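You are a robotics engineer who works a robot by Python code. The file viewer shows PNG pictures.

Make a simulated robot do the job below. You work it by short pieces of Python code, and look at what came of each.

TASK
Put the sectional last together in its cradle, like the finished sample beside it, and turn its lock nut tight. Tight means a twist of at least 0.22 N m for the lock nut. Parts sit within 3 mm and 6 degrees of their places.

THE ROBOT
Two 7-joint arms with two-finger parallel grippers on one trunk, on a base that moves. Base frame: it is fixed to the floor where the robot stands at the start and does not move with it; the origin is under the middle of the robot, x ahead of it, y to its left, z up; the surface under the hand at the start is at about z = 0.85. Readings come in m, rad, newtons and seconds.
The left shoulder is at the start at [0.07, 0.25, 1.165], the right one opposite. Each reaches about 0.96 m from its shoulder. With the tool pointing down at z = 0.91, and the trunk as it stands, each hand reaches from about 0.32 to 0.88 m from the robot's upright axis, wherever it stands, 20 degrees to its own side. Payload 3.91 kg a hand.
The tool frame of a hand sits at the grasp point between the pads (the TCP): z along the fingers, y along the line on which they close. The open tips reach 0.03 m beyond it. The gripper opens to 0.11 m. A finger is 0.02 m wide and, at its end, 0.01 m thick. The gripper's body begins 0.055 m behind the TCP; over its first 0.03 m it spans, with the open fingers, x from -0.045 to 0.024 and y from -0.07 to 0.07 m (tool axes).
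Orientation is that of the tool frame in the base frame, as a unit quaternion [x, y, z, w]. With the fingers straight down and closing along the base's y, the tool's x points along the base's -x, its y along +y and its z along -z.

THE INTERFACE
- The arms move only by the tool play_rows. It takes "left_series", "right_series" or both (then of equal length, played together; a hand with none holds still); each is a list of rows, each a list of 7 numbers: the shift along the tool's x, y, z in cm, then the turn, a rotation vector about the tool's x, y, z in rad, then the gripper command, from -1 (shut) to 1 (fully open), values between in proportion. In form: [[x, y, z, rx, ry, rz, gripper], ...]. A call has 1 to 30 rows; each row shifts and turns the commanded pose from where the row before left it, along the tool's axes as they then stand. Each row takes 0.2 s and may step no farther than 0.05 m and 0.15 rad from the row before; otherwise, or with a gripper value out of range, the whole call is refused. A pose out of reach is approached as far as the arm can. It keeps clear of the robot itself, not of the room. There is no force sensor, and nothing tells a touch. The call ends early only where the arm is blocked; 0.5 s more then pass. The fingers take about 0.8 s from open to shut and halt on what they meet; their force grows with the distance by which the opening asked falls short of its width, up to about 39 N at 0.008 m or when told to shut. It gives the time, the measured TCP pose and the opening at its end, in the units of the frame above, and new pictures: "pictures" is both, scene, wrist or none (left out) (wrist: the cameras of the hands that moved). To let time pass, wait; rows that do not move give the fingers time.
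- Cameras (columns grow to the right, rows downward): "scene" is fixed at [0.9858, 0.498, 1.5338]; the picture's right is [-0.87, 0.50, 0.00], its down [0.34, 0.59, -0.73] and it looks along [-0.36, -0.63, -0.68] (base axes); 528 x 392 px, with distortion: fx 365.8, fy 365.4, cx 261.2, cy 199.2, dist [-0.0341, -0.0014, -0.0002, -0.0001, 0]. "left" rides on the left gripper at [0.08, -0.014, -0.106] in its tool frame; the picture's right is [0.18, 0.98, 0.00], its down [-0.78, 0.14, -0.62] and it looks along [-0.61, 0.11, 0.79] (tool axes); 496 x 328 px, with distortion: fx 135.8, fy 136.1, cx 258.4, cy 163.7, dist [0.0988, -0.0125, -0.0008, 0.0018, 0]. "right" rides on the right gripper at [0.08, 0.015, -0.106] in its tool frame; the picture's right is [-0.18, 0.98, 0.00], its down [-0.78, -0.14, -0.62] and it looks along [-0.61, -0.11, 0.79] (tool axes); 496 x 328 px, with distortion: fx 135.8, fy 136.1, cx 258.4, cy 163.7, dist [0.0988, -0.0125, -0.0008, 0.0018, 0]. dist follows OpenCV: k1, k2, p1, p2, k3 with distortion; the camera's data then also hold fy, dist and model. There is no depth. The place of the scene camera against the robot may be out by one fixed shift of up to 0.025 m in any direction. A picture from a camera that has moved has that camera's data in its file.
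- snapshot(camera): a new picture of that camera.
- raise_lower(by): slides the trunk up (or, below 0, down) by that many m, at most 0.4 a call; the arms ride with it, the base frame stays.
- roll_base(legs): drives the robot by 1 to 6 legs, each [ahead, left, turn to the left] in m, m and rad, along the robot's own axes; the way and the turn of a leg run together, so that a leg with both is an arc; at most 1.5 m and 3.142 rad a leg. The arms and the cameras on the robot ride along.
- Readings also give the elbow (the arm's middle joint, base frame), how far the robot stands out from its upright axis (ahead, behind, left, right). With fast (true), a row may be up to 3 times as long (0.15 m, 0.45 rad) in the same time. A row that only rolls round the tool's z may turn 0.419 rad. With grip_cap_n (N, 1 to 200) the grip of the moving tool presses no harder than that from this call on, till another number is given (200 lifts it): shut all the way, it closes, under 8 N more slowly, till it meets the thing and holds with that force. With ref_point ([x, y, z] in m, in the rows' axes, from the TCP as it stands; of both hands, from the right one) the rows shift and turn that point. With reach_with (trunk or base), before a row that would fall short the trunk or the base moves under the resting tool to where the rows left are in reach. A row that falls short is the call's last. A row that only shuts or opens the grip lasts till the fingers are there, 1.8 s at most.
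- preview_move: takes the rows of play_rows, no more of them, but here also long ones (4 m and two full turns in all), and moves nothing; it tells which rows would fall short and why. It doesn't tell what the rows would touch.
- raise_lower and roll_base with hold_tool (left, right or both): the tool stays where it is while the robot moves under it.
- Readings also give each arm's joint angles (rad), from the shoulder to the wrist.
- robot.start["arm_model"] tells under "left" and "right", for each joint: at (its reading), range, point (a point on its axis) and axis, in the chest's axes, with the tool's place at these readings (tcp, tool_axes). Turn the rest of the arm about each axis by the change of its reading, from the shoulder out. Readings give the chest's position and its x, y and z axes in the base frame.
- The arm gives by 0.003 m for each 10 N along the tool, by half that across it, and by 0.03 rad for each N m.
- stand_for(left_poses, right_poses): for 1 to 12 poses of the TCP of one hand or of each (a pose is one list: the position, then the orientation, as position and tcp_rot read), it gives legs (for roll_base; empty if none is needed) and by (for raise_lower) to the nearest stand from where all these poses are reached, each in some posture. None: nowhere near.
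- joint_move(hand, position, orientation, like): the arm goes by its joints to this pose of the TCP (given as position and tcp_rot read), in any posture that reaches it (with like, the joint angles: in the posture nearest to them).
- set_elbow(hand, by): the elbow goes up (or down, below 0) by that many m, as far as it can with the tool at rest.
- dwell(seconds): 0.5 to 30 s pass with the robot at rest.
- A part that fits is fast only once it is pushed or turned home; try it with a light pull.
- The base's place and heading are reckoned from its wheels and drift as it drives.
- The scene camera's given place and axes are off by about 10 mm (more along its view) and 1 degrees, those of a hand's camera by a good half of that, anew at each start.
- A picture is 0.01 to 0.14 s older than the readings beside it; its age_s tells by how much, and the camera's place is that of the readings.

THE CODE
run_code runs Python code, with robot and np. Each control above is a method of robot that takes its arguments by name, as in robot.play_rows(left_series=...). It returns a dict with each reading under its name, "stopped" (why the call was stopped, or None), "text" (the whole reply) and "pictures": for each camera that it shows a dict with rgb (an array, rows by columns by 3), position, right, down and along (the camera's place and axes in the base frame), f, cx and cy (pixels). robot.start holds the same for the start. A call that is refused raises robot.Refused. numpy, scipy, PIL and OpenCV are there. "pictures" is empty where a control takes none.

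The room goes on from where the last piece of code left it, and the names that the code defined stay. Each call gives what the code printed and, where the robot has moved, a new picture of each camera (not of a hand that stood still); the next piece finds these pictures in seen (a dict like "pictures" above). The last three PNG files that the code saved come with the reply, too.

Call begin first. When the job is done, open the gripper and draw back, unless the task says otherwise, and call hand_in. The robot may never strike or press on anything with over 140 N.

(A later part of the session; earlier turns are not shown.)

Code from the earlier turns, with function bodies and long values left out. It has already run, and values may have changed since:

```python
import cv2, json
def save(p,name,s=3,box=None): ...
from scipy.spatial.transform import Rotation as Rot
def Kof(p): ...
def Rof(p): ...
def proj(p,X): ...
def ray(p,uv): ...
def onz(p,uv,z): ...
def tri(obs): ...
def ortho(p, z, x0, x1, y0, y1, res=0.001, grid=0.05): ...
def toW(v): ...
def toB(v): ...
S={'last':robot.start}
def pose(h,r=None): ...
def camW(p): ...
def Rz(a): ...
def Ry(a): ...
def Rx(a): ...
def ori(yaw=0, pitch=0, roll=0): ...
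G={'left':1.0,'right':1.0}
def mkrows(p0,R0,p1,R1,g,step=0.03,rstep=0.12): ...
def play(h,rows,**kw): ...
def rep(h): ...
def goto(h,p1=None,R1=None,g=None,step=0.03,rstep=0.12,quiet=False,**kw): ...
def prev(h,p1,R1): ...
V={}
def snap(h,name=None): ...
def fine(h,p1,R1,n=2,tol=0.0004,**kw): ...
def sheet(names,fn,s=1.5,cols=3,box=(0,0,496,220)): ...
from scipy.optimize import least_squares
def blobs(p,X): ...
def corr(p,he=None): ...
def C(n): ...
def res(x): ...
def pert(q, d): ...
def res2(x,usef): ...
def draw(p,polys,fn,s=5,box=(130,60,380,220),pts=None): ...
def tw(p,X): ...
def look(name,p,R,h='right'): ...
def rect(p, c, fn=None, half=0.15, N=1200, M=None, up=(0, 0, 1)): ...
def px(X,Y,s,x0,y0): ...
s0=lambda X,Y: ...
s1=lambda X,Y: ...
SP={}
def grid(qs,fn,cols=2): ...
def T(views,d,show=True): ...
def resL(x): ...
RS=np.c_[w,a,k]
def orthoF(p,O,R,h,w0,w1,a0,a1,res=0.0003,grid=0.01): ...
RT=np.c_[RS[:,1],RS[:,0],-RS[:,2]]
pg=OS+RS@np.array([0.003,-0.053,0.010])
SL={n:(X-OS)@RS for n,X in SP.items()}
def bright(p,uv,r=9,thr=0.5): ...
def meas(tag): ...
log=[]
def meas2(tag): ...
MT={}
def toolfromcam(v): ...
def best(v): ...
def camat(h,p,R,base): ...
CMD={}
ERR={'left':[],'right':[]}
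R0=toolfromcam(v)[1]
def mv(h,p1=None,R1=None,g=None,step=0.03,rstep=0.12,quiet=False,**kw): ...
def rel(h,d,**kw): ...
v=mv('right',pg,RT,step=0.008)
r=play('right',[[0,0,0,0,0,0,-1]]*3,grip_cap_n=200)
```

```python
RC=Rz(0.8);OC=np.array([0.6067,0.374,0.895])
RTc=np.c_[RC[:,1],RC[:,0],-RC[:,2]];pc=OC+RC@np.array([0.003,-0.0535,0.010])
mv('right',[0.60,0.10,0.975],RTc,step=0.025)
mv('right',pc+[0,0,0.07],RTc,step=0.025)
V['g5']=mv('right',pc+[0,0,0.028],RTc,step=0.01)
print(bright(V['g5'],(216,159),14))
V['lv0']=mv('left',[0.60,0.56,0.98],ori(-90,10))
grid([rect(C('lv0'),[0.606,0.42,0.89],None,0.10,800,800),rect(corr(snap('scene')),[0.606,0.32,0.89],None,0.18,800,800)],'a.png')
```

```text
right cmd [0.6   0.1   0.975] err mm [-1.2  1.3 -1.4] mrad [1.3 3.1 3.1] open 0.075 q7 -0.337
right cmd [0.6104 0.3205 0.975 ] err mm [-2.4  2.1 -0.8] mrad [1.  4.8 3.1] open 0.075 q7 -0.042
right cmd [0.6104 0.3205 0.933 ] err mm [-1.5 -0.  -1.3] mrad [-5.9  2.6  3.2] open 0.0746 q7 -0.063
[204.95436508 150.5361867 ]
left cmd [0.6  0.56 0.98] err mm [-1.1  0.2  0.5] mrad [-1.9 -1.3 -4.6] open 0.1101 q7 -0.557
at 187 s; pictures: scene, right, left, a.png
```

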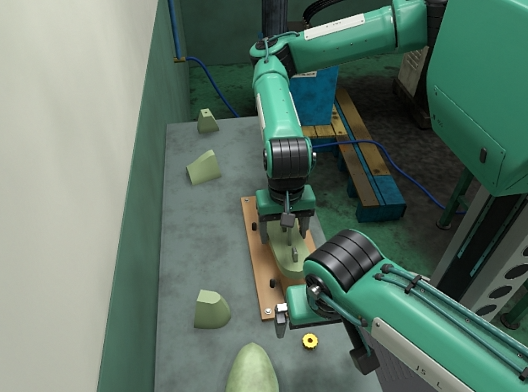

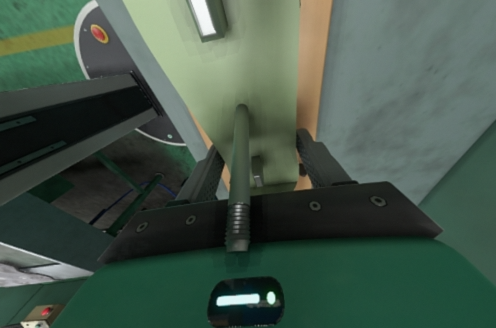

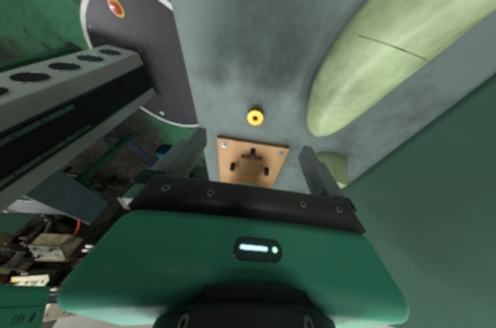

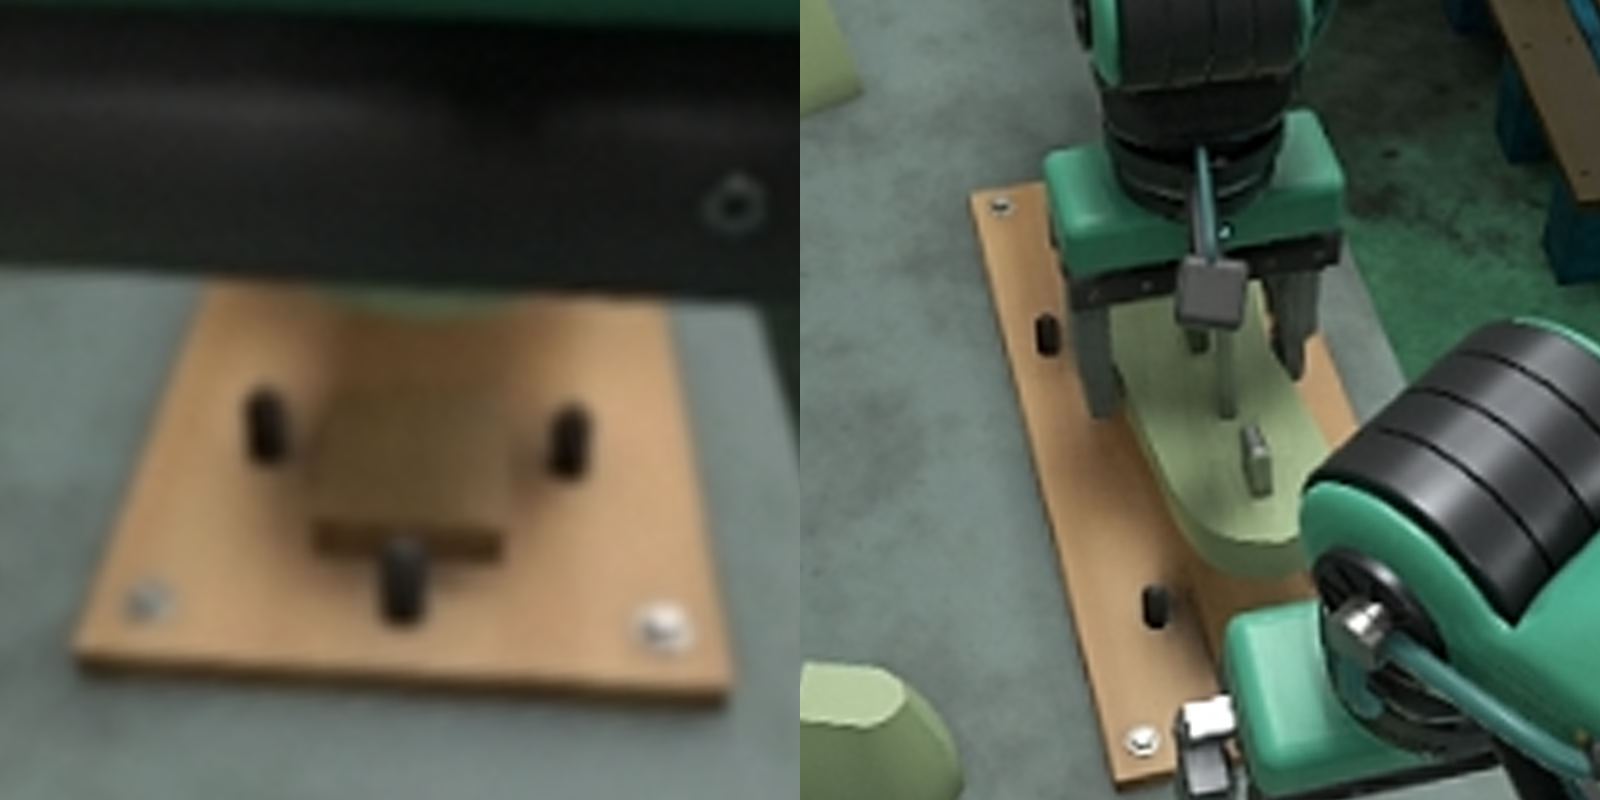

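```python
save(V['g5'],'a.png',5,(150,0,350,270))
print(np.round(np.array(ERR['right'][-4:])*1000,1))
V['lv1']=mv('left',[0.52,0.58,1.0],ori(-50,15))
V['lv2']=mv('left',[0.47,0.48,0.98],ori(-30,22))
rect(C('lv2'),[0.606,0.30,0.89],'b.png',0.2,1200,700);
```

```text
[[-0.2 -0.8  0.6  0.9  4.5  1.9]
 [-1.2  1.3 -1.4  1.3  3.1  3.1]
 [-2.4  2.1 -0.8  1.   4.8  3.1]
 [-1.5 -0.  -1.3 -5.9  2.6  3.2]]
left cmd [0.52 0.58 1.  ] err mm [-0.6 -1.5  1.9] mrad [-2.4 -2.6 -2.3] open 0.1101 q7 0.257
left cmd [0.47 0.48 0.98] err mm [31.5 57.7 12.8] mrad [  46.6   61.9 -215.7] open 0.1101 q7 0.586
at 190 s; pictures: scene, left, a.png, b.png
```

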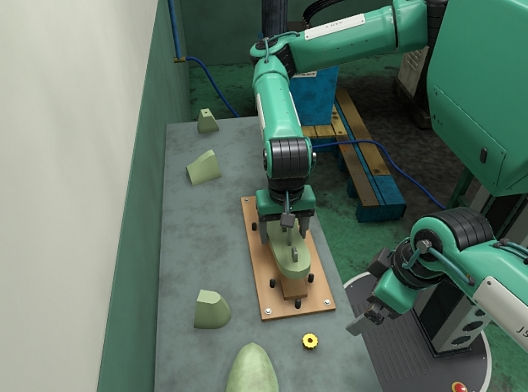

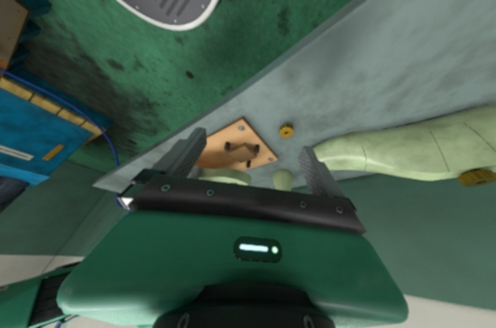

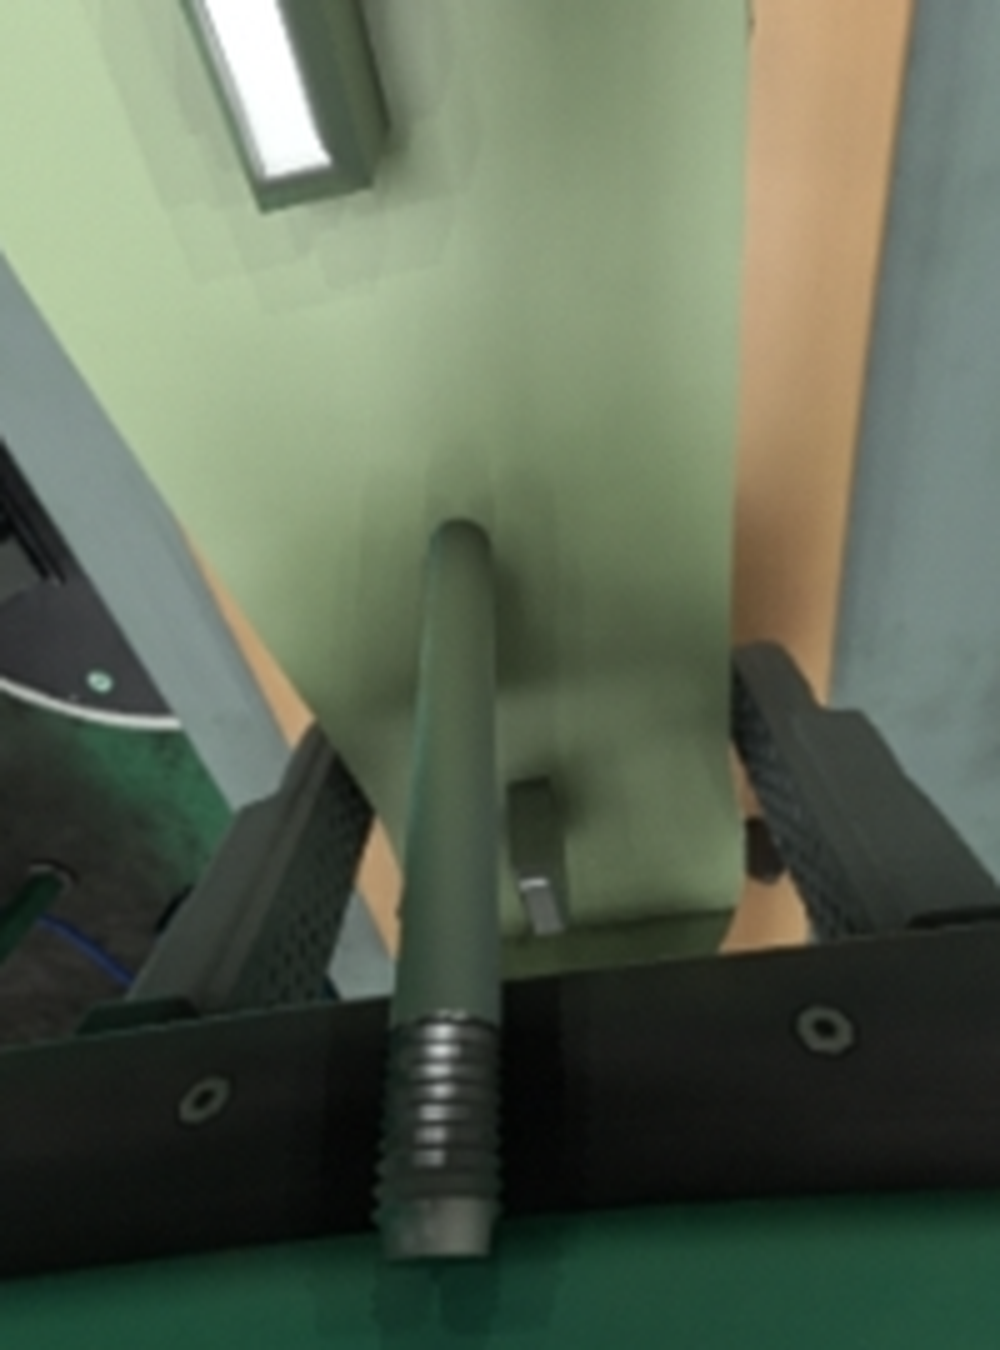

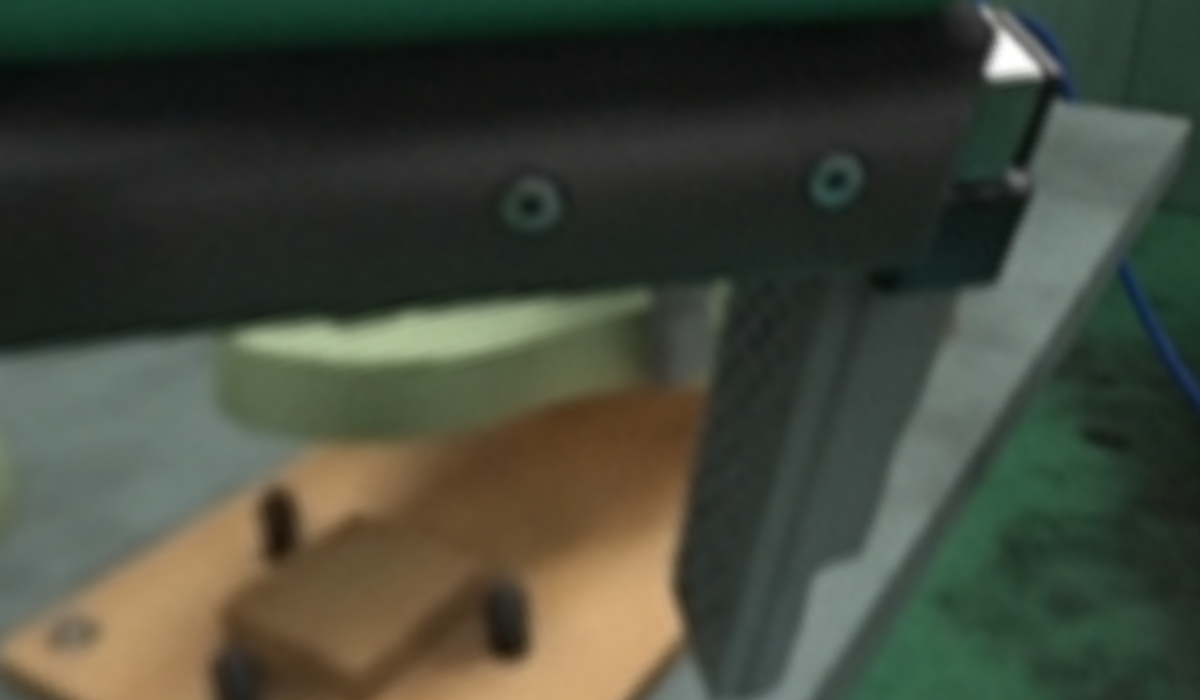

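```python
print(S['last']['text'][:600])
CMD['left']=best(snap('left'))
mv('left',[0.55,0.60,1.04],ori(-50,10))
def fitpose(obs,O0,R0,prior=(0.02,0.3)):
    # obs: list of (cam, local point, uv, sigma)
    def f(x):
        R=Rot.from_rotvec(x[3:]).as_matrix()@R0
        return np.r_[np.concatenate([(proj(c,O0+x[:3]+R@np.asarray(l))[0]-uv)/sg for c,l,uv,sg in obs]),x[:3]/prior[0],x[3:]/prior[1]]
    s=least_squares(f,np.zeros(6),x_scale=0.001)
    R=Rot.from_rotvec(s.x[3:]).as_matrix()@R0
    print('O',np.round(O0+s.x[:3],4),'yaw,pitch,roll',np.round(Rot.from_matrix(R).as_euler('ZXY',degrees=True),2),'res',np.round(s.fun[:-6],1))
    return O0+s.x[:3],R
SL['studtop']=np.array([0,0,0.077]);SL['tF']=np.array([0,-0.056,0.0215]);SL['tH']=np.array([0,0.046,0.0215])
v=snap('right');q=camat('right',*best(v),v);g=lambda X,Y:np.array(px(X,Y,5,150,0))
Oh,Rh=fitpose([(q,[0,0,0],g(459,546),.7),(q,SL['studtop'],g(437,1257),.7),(q,SL['tF'],g(541,907),.5),(q,[0,0.037,0.0215],g(297,172),.7),(q,SL['stepF'],g(737,910),1)],OC+[0,0,0.028],RC)
for l in([0,-0.215,-0.018],[0,-0.13,-0.034],[0,-0.17,-0.031],[0,0.083,0],[0,0.06,-0.021]): print(l,np.round(Oh+Rh@l,4))
print('stud top in tool',(Oh+Rh@SL['studtop']-q['tp'])@q['tR'],'contact',(q['tp']-Oh)@Rh)
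sc=corr(snap('scene'));draw(sc,[],'a.png',7,(220,170,350,330),pts=[Oh+Rh@l for l in list(SL.values())+[[0,0.083,0],[0,-0.215,-0.018]]]);
```

```text
clock: 189.7
left_position: [0.6631, 0.3146, 0.9933]
left_tcp_rot: [0.524, 0.838, -0.08, 0.131]
left_opening: 0.1101
left_joint angles: [1.211, 1.22, -1.545, 2.515, 1.07, -1.23, 0.586]
left_elbow: [0.652, 0.7354, 1.2123]
left hand out of reach, approached as far as the arm can: row 2 (row 2: joint 4 at its end (1 is at the shoulder); short by 0.012 m and 0.035 rad)
right_position: [0.6835, 0.0742, 0.932]
right_tcp_rot: [0.822, 0.569, -0.003, 0.0]
right_opening: 0.0746
right_joint angles: [1.244, 0.321, -1.583, 1.824, -1.901, 1.541, -0.061]
right_elbow: [0.5135, -0.2545, 1.1451]
left joints all
left cmd [0.55 0.6  1.04] err mm [-1.5  1.1 -0.5] mrad [-4.7 -0.6  1.5] open 0.1101 q7 0.166
O [0.6057 0.3687 0.9374] yaw,pitch,roll [ 0.44 13.98  0.81] res [ 0.1 -0.9  0.1  0.   0.3 -0.  -0.2  0.2 -0.7  0.9]
[0, -0.215, -0.018] [0.607  0.1644 0.868 ]
[0, -0.13, -0.034] [0.6062 0.2508 0.873 ]
[0, -0.17, -0.031] [0.6065 0.2112 0.8663]
[0, 0.083, 0] [0.6051 0.4492 0.9575]
[0, 0.06, -0.021] [0.6049 0.432  0.9316]
stud top in tool [ 0.02897488 -0.00171541 -0.08033885] contact [ 0.00267765 -0.04785495  0.00629249]
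at 191 s; pictures: scene, left, a.png
```

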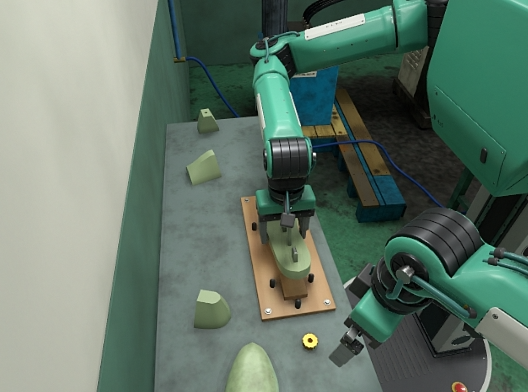

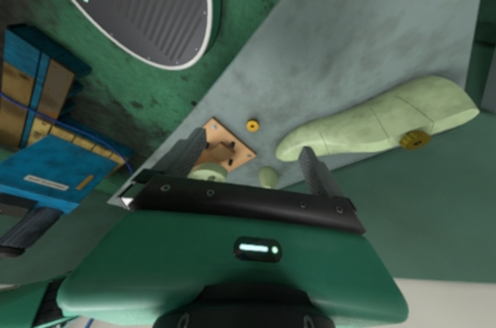

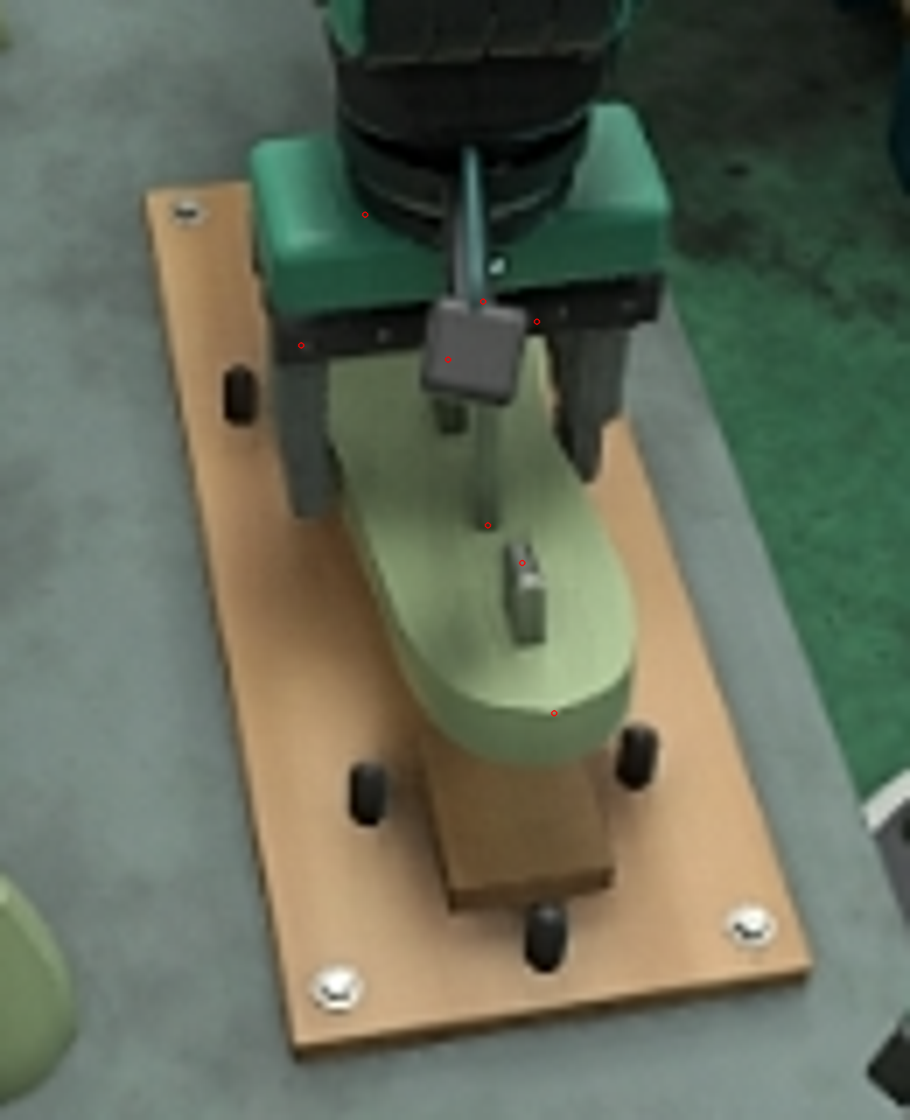

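```python
tp,tR=best(v)
IH=((Oh-tp)@tR,tR.T@Rh)    # part in tool
def toolfor(O,R,IH):
    Rt=R@IH[1].T;return O-Rt@IH[0],Rt
p1,R1=toolfor(OC+[0,0,0.031],RC,IH)
v=mv('right',p1,R1,step=0.004,rstep=0.04);V['g6']=v
v2=mv('left',[0.60,0.54,1.0],ori(-90,0))
a=draw(v,[],None,4,(150,0,350,270))
b=rect(corr(v2),[0.606,0.42,0.90],None,0.08,800,1080)
grid([a,b],'a.png')
```

```text
right cmd [0.61   0.3262 0.9323] err mm [-0.4 -0.4  0.3] mrad [-0.8  5.6  1.5] open 0.0746 q7 -0.019
left cmd [0.6  0.54 1.  ] err mm [-0.3  0.9 -0.5] mrad [-0.3  4.1  4.3] open 0.1101 q7 -0.401
at 194 s; pictures: scene, right, left, a.png
```

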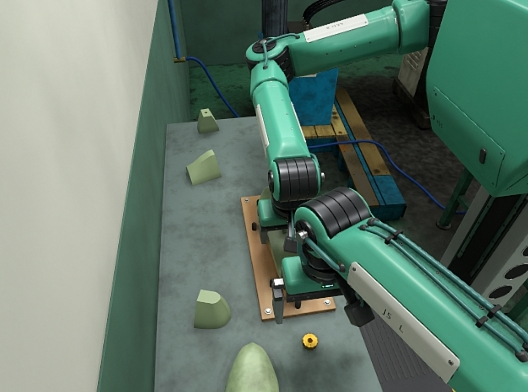

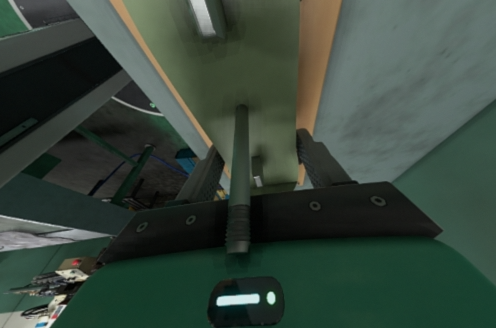

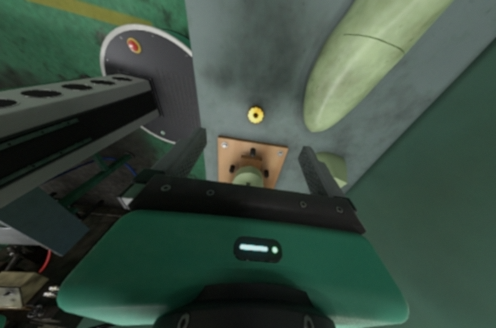

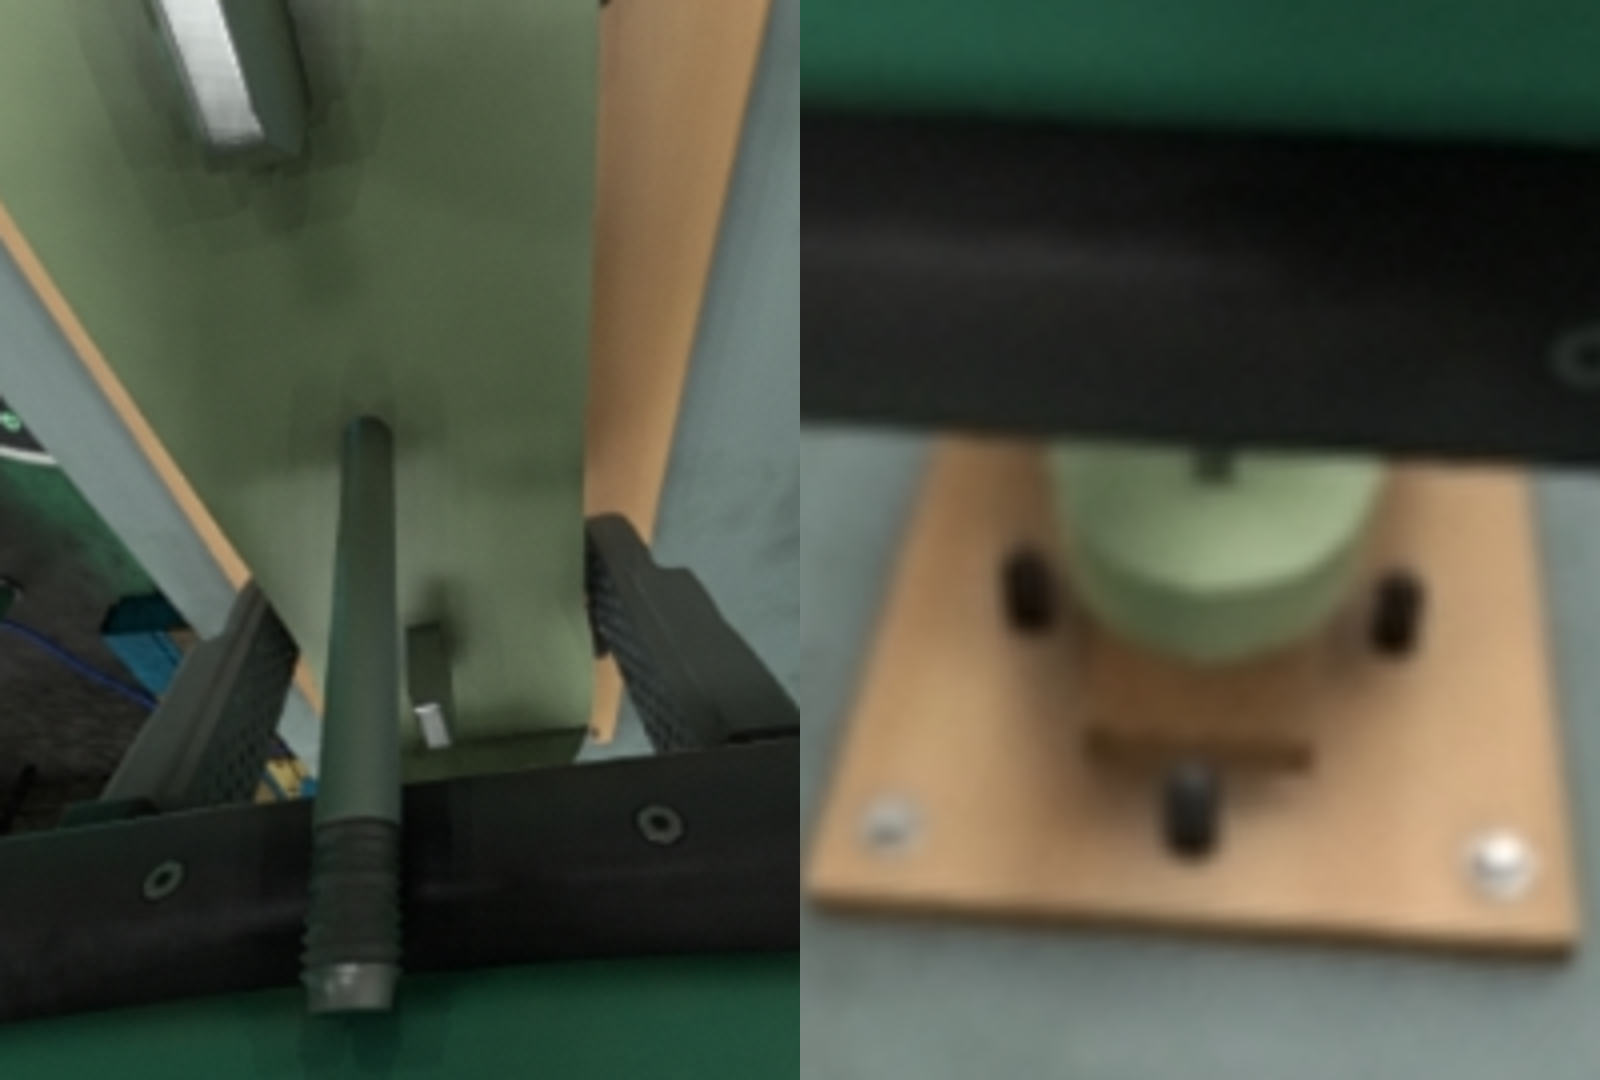

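```python
mv('left',[0.56,0.58,1.0],ori(-70,5))
ims=[]
for dz in(0.018,0.009,0.003):
    p1,R1=toolfor(OC+[0,0,dz],RC,IH)
    v=mv('right',p1,R1,step=0.003)
    ims.append(draw(v,[],None,2.5,(150,0,350,270)))
grid(ims,'a.png',3)
grid([rect(corr(snap('left')),[0.606,0.42,0.89],None,0.09,800,800),rect(corr(snap('scene')),[0.606,0.32,0.89],None,0.16,800,800)],'b.png')
```

```text
left cmd [0.56 0.58 1.  ] err mm [-1.7  1.3  0.6] mrad [-0.9  1.2  7.6] open 0.1101 q7 -0.119
right cmd [0.61   0.3262 0.9193] err mm [-0.8 -0.2  0.4] mrad [-1.   3.6  1.2] open 0.0746 q7 -0.021
right cmd [0.61   0.3262 0.9103] err mm [-0.   0.1 -0.9] mrad [-2.1  4.2  4. ] open 0.0746 q7 -0.024
right cmd [0.61   0.3262 0.9043] err mm [-0.7  0.7 -0. ] mrad [-0.3  4.8  2.7] open 0.0746 q7 -0.026
at 199 s; pictures: scene, right, left, a.png, b.png
```

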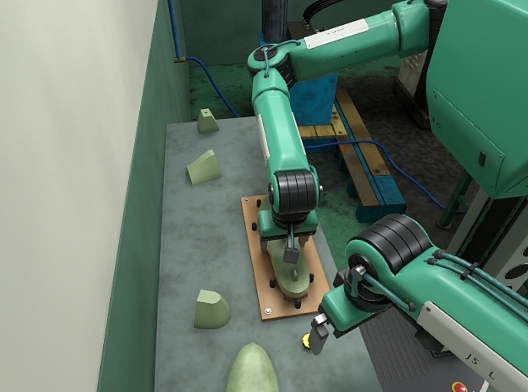

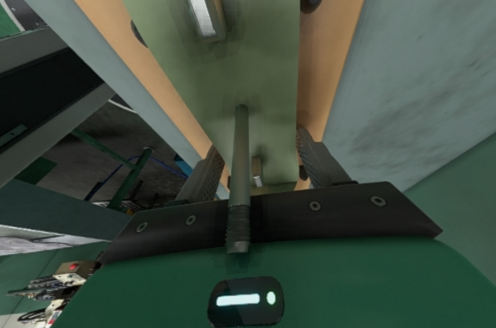

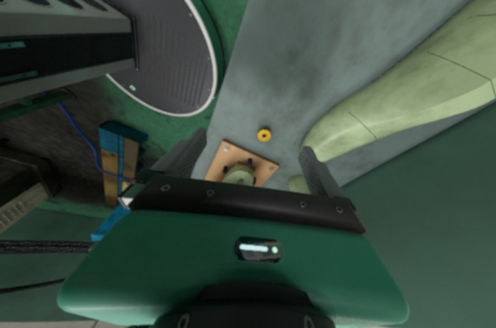

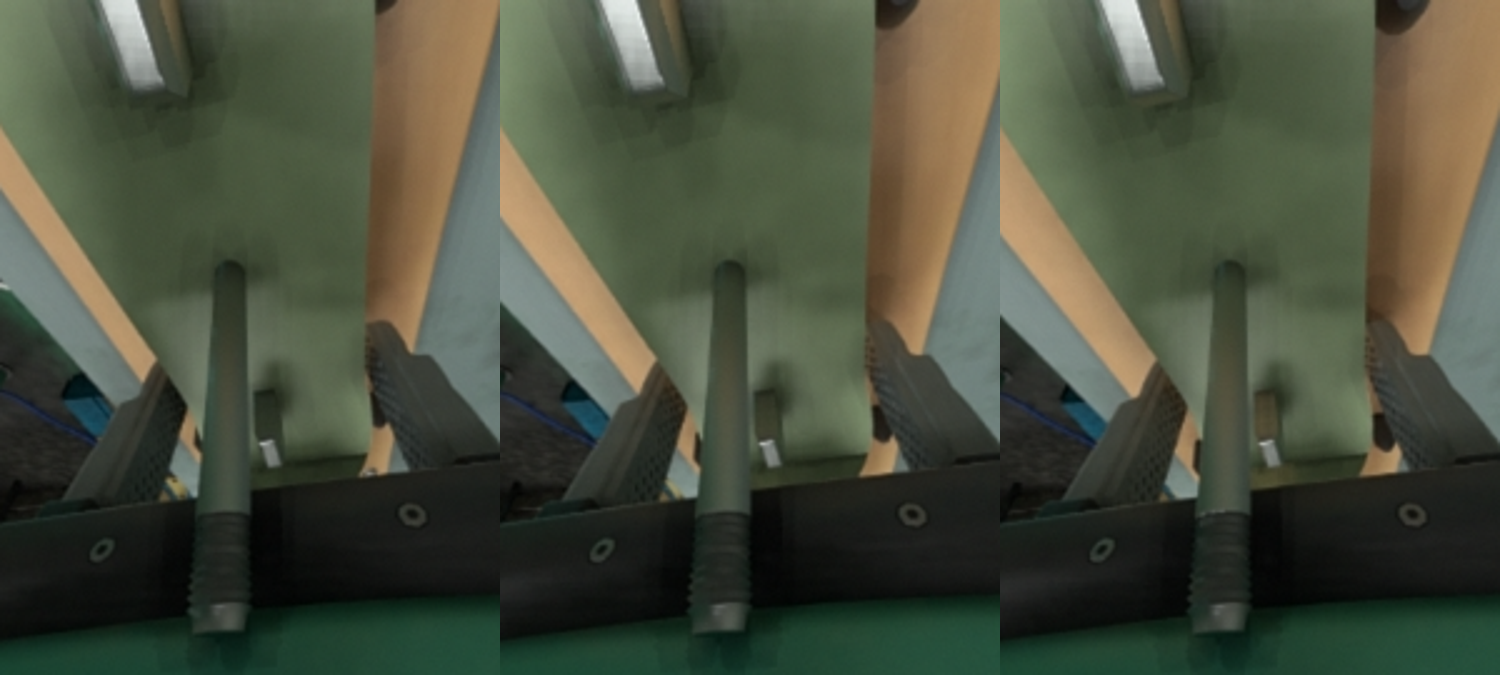

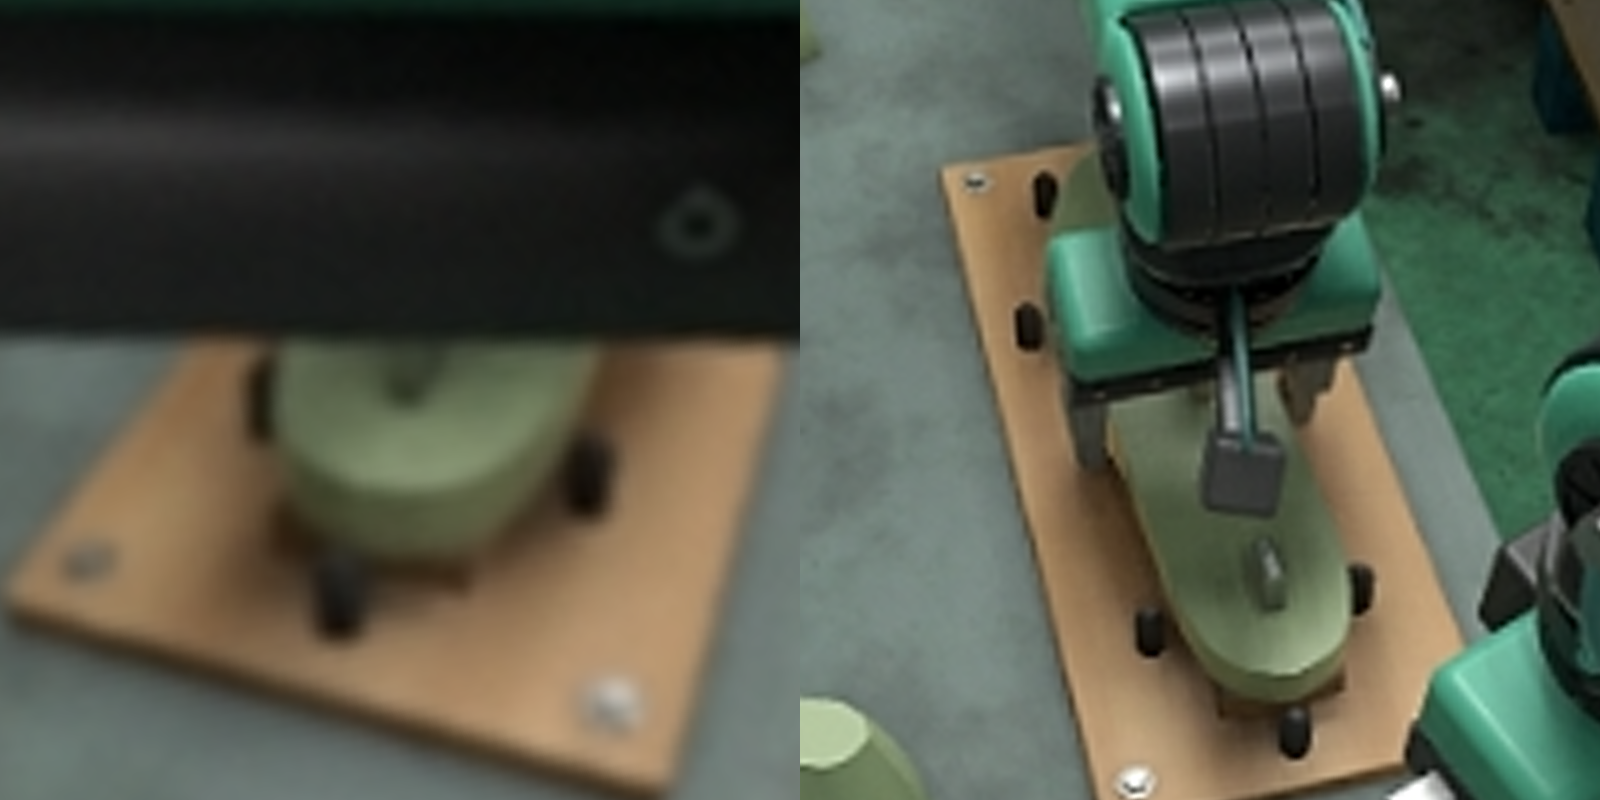

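```python
def shift(a,b,box):
    x0,y0,x1,y1=box
    f=lambda v:cv2.GaussianBlur(cv2.cvtColor(v['rgb'],cv2.COLOR_RGB2GRAY).astype(np.float32),(0,0),0.7)
    W=np.array([[1,0,x0],[0,1,y0]],np.float32)
    try:
        cc,W=cv2.findTransformECC(f(a)[y0:y1,x0:x1],f(b),W,cv2.MOTION_TRANSLATION,(3,100,1e-5),None,1)
        return np.round([W[0,2]-x0,W[1,2]-y0],2)
    except cv2.error: return np.array([np.nan,np.nan])
ref=v
for dz in(0.001,-0.001,-0.003):
    p1,R1=toolfor(OC+[0,0,dz],RC,IH)
    v=mv('right',p1,R1,step=0.002)
    sh=[shift(ref,v,b) for b in((185,5,230,45),(250,150,272,192),(222,236,256,258))];print(sh)
    if np.nanmax(np.abs(sh))>0.8 or ERR['right'][-1][2]>0.0018: break
```

```text
right cmd [0.61   0.3262 0.9023] err mm [-0.9 -0.2  1.1] mrad [-0.5  3.6  2.9] open 0.0746 q7 -0.026
[array([-0.06, -0.13], dtype=float32), array([0.04, 0.04], dtype=float32), array([-0.01,  0.06], dtype=float32)]
right cmd [0.61   0.3262 0.9003] err mm [-0.9 -0.3  3.1] mrad [-0.9  4.2  2.8] open 0.0746 q7 -0.026
[array([-0.09,  0.02], dtype=float32), array([0.05, 0.07], dtype=float32), array([-0.01,  0.12], dtype=float32)]
at 200 s; pictures: scene
```

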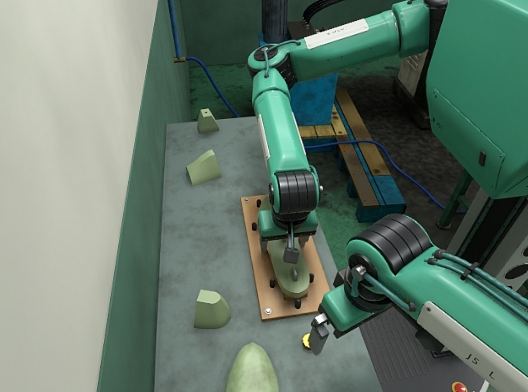

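```python
rel('right',[0,0,0.0025])
play('right',[[0,0,0,0,0,0,0.5]]);play('right',[[0,0,0,0,0,0,0.8]])
rel('right',[0,-0.006,0.012],step=0.005)
rel('right',[0,0,0.10],step=0.02)
mv('left',[0.55,0.62,1.08],ori(-20))
V['k0']=mv('right',[0.65,0.36,1.02],ori(0),g=1)
V['k1']=mv('right',[0.65,0.24,1.02],ori(0))
V['k2']=mv('right',[0.60,0.34,1.02],ori(0,20))
V['k3']=mv('right',[0.61,0.36,1.03],ori(-90))
V['k4']=mv('right',[0.61,0.37,1.03],ori(50))
def CB(v):
    v=V[v] if isinstance(v,str) else v
    return camat(v['h'],*best(v),v)
grid([ortho(CB(n),0.882,0.54,0.68,0.13,0.50,0.0003,0.02) for n in('k0','k1')],'a.png',1)
KV=[rect(CB(n),[0.607,0.35,0.92],None,0.11,800,700) for n in('k0','k2','k3','k4')];grid(KV,'b.png')
```

```text
right cmd [0.61   0.3262 0.9028] err mm [-1.  -0.2  0.6] mrad [-1.4  3.8  2.8] open 0.0746 q7 -0.026
right cmd [0.61   0.3202 0.9148] err mm [-1.   0.7  0.1] mrad [-0.6  3.6  4.2] open 0.0986 q7 -0.026
right cmd [0.61   0.3202 1.0148] err mm [-3.  -0.3 -0.5] mrad [-0.1  2.5  2. ] open 0.0986 q7 0.023
left cmd [0.55 0.62 1.08] err mm [-0.7  1.   1. ] mrad [-1.7 -3.7  3.9] open 0.1101 q7 0.686
right cmd [0.65 0.36 1.02] err mm [-1.7  0.2  0.6] mrad [ 3.4 -0.5  2.7] open 0.1098 q7 -1.641
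right cmd [0.65 0.24 1.02] err mm [0.1 1.1 0.1] mrad [ 2.3 -1.8  2.9] open 0.1098 q7 -1.744
right cmd [0.6  0.34 1.02] err mm [-0.2 -1.5  0.8] mrad [-1.2  3.6 -3.5] open 0.1098 q7 -1.311
right cmd [0.61 0.36 1.03] err mm [-1.4  0.5  0.3] mrad [-3.8 -0.3  4.4] open 0.1098 q7 0.01
right cmd [0.61 0.37 1.03] err mm [-1.6  0.1  0.1] mrad [-1.3  3.7  4.9] open 0.1098 q7 -2.417
at 220 s; pictures: scene, right, left, a.png, b.png
```

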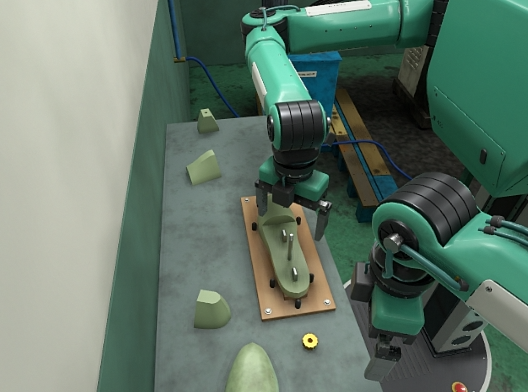

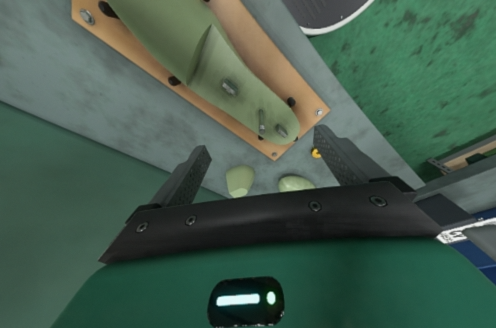

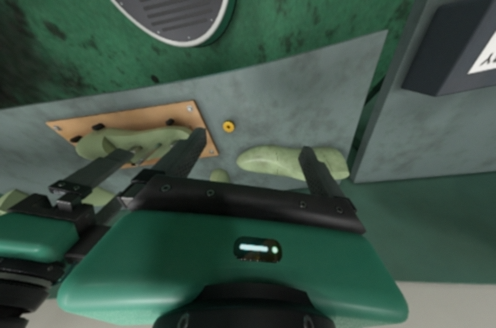

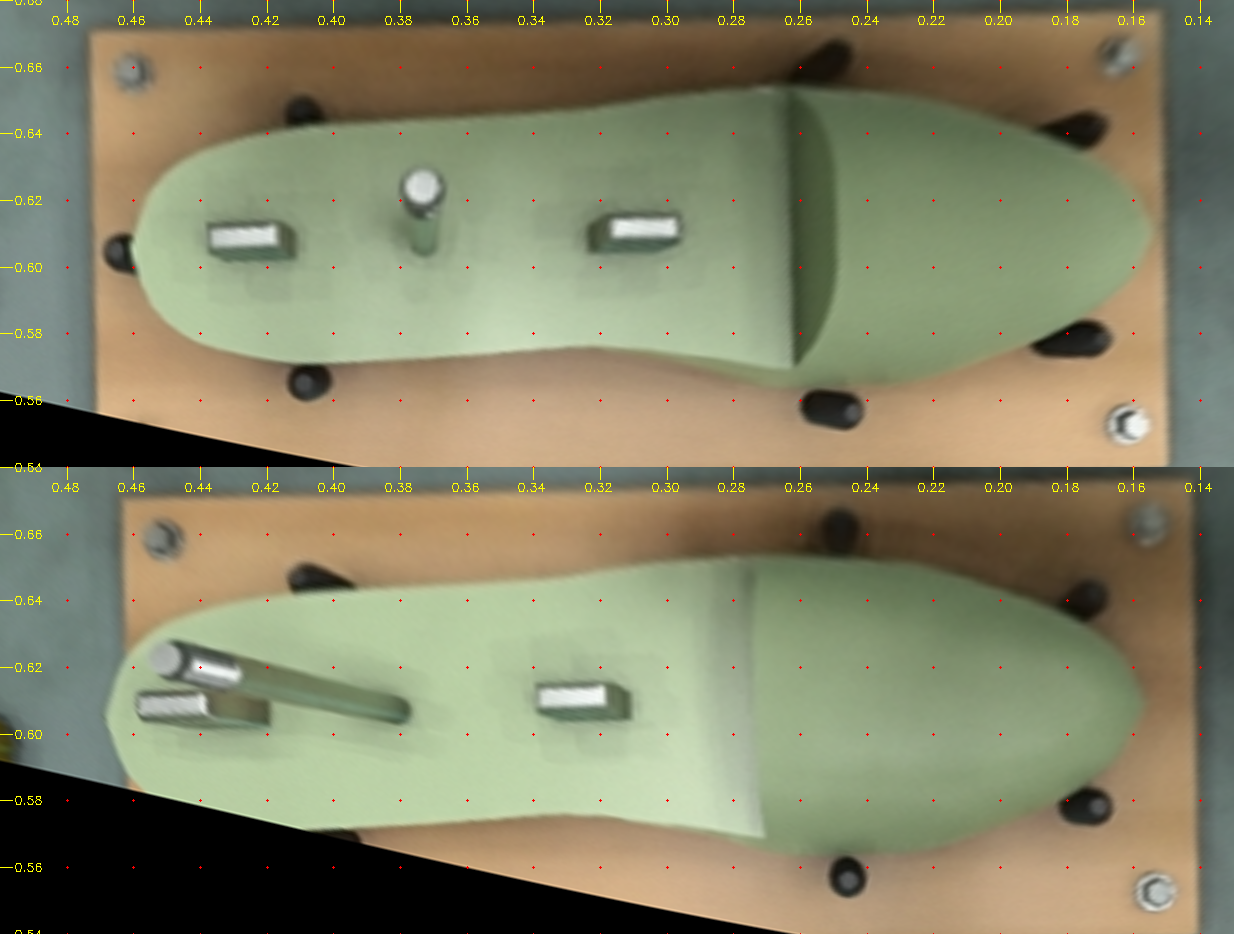

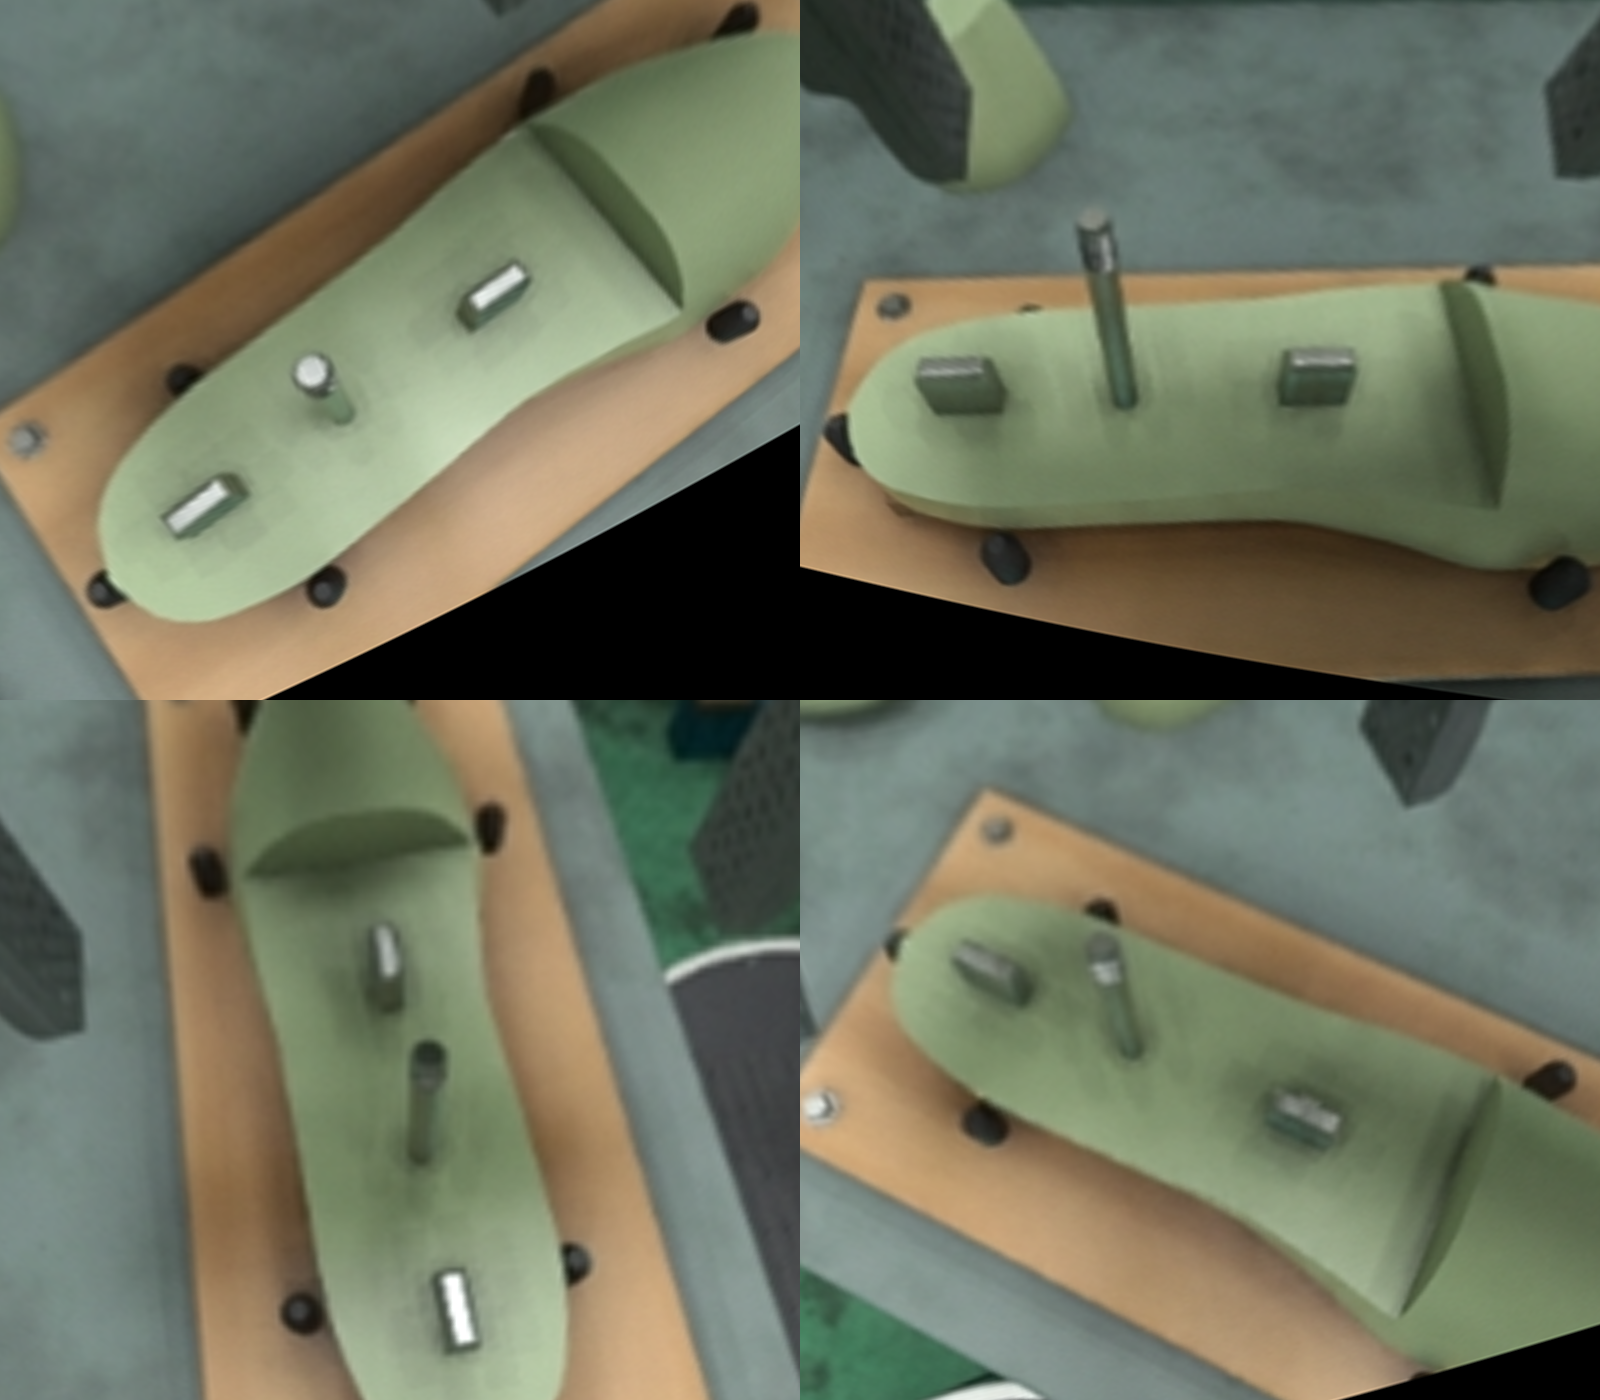

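```python
KP=T(KV,{'studtop':[(313,371),(294,217),(428,354),(302,244)],'studbase':[(343,412),(326,399),(421,452),(331,349)],'tF':[(497,287),(518,358),(385,248),(509,412)],'tH':[(197,506),(151,366),(457,610),(184,260)],'stepF':[(526,126),(641,283),(244,178),(700,376)],'stepN':[(681,316),(698,508),(474,141),(600,621)],
'pin4':[(323,590),None,(574,560),None],'pin3':[(748,314),None,None,None],'pin5':[None,None,(303,612),None]} if 0 else {'studtop':[(313,371),(294,217),(428,354),(302,244)],'studbase':[(343,412),(326,399),(421,452),(331,349)],'tF':[(497,287),(518,358),(385,248),(509,412)],'tH':[(197,506),(151,366),(457,610),(184,260)],'stepF':[(526,126),(641,283),(244,178),(700,376)],'stepN':[(681,316),(698,508),(474,141),(600,621)]})
print(onz(KV[0],[(323,590),(748,314),(101,590)],0.8823),onz(KV[2],[(303,612)],0.8823))
def kabsch(A,B):
    A=np.array(A);B=np.array(B);R,_=Rot.align_vectors(B-B.mean(0),A-A.mean(0));R=R.as_matrix();O=B.mean(0)-R@A.mean(0)
    print('O',np.round(O,4),'ypr',np.round(Rot.from_matrix(R).as_euler('ZXY',degrees=True),2),np.round((A@R.T+O-B)*1000,1).tolist());return O,R
OK_,RK=kabsch([SL[k] for k in KP],[KP[k] for k in KP])
for k in KP: print(k,np.round((KP[k]-OK_)@RK,4))
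grid([orthoF(CB(n),OK_,RK,0.0,-0.05,0.05,-0.12,0.10,0.00016,0.01) for n in('k0','k1')],'a.png',1)
```

```text
studtop [0.6051 0.3726 0.9735] [[-0.1, -0.1], [-0.9, 4.2], [-0.9, -3.3], [-0.7, -3.6]]
studbase [0.6047 0.3725 0.8957] [[0.8, 1.2], [-0.7, 1.8], [-0.9, -1.4], [0.5, -2.5]]
tF [0.606  0.3165 0.9169] [[1.4, 0.9], [2.6, -0.2], [-0.1, 1.3], [-1.3, -2.1]]
tH [0.6042 0.4189 0.9164] [[-0.2, 0.4], [-0.2, 2.1], [-0.8, -1.9], [-0.3, -2.1]]
stepF [0.6478 0.2691 0.8954] [[3.0, -0.7], [-1.0, 2.0], [-2.3, -1.4], [-3.0, -1.9]]
stepN [0.5687 0.2691 0.8974] [[4.0, -1.3], [-0.3, 1.6], [-1.5, 0.3], [-3.0, -2.6]]
[[0.56522551 0.40863539 0.8823    ]
 [0.55635544 0.24487458 0.8823    ]
 [0.60473176 0.46442506 0.8823    ]] [[0.64517095 0.41053469 0.8823    ]]
O [0.6045 0.3722 0.8954] ypr [1.39 0.18 1.46] [[1.3, -0.6, -1.2], [-0.2, -0.4, -0.3], [0.4, -0.3, -0.2], [-0.3, -0.9, 0.6], [-1.3, 2.2, 1.9], [0.1, 0.0, -0.8]]
studtop [-0.0014  0.0007  0.0782]
studbase [0.0002 0.0004 0.0003]
tF [-0.0004 -0.0556  0.0217]
tH [0.0003 0.0468 0.0209]
stepF [ 0.0408 -0.104   0.0014]
stepN [-0.0383 -0.1021  0.0014]
at 220 s; pictures: a.png
```

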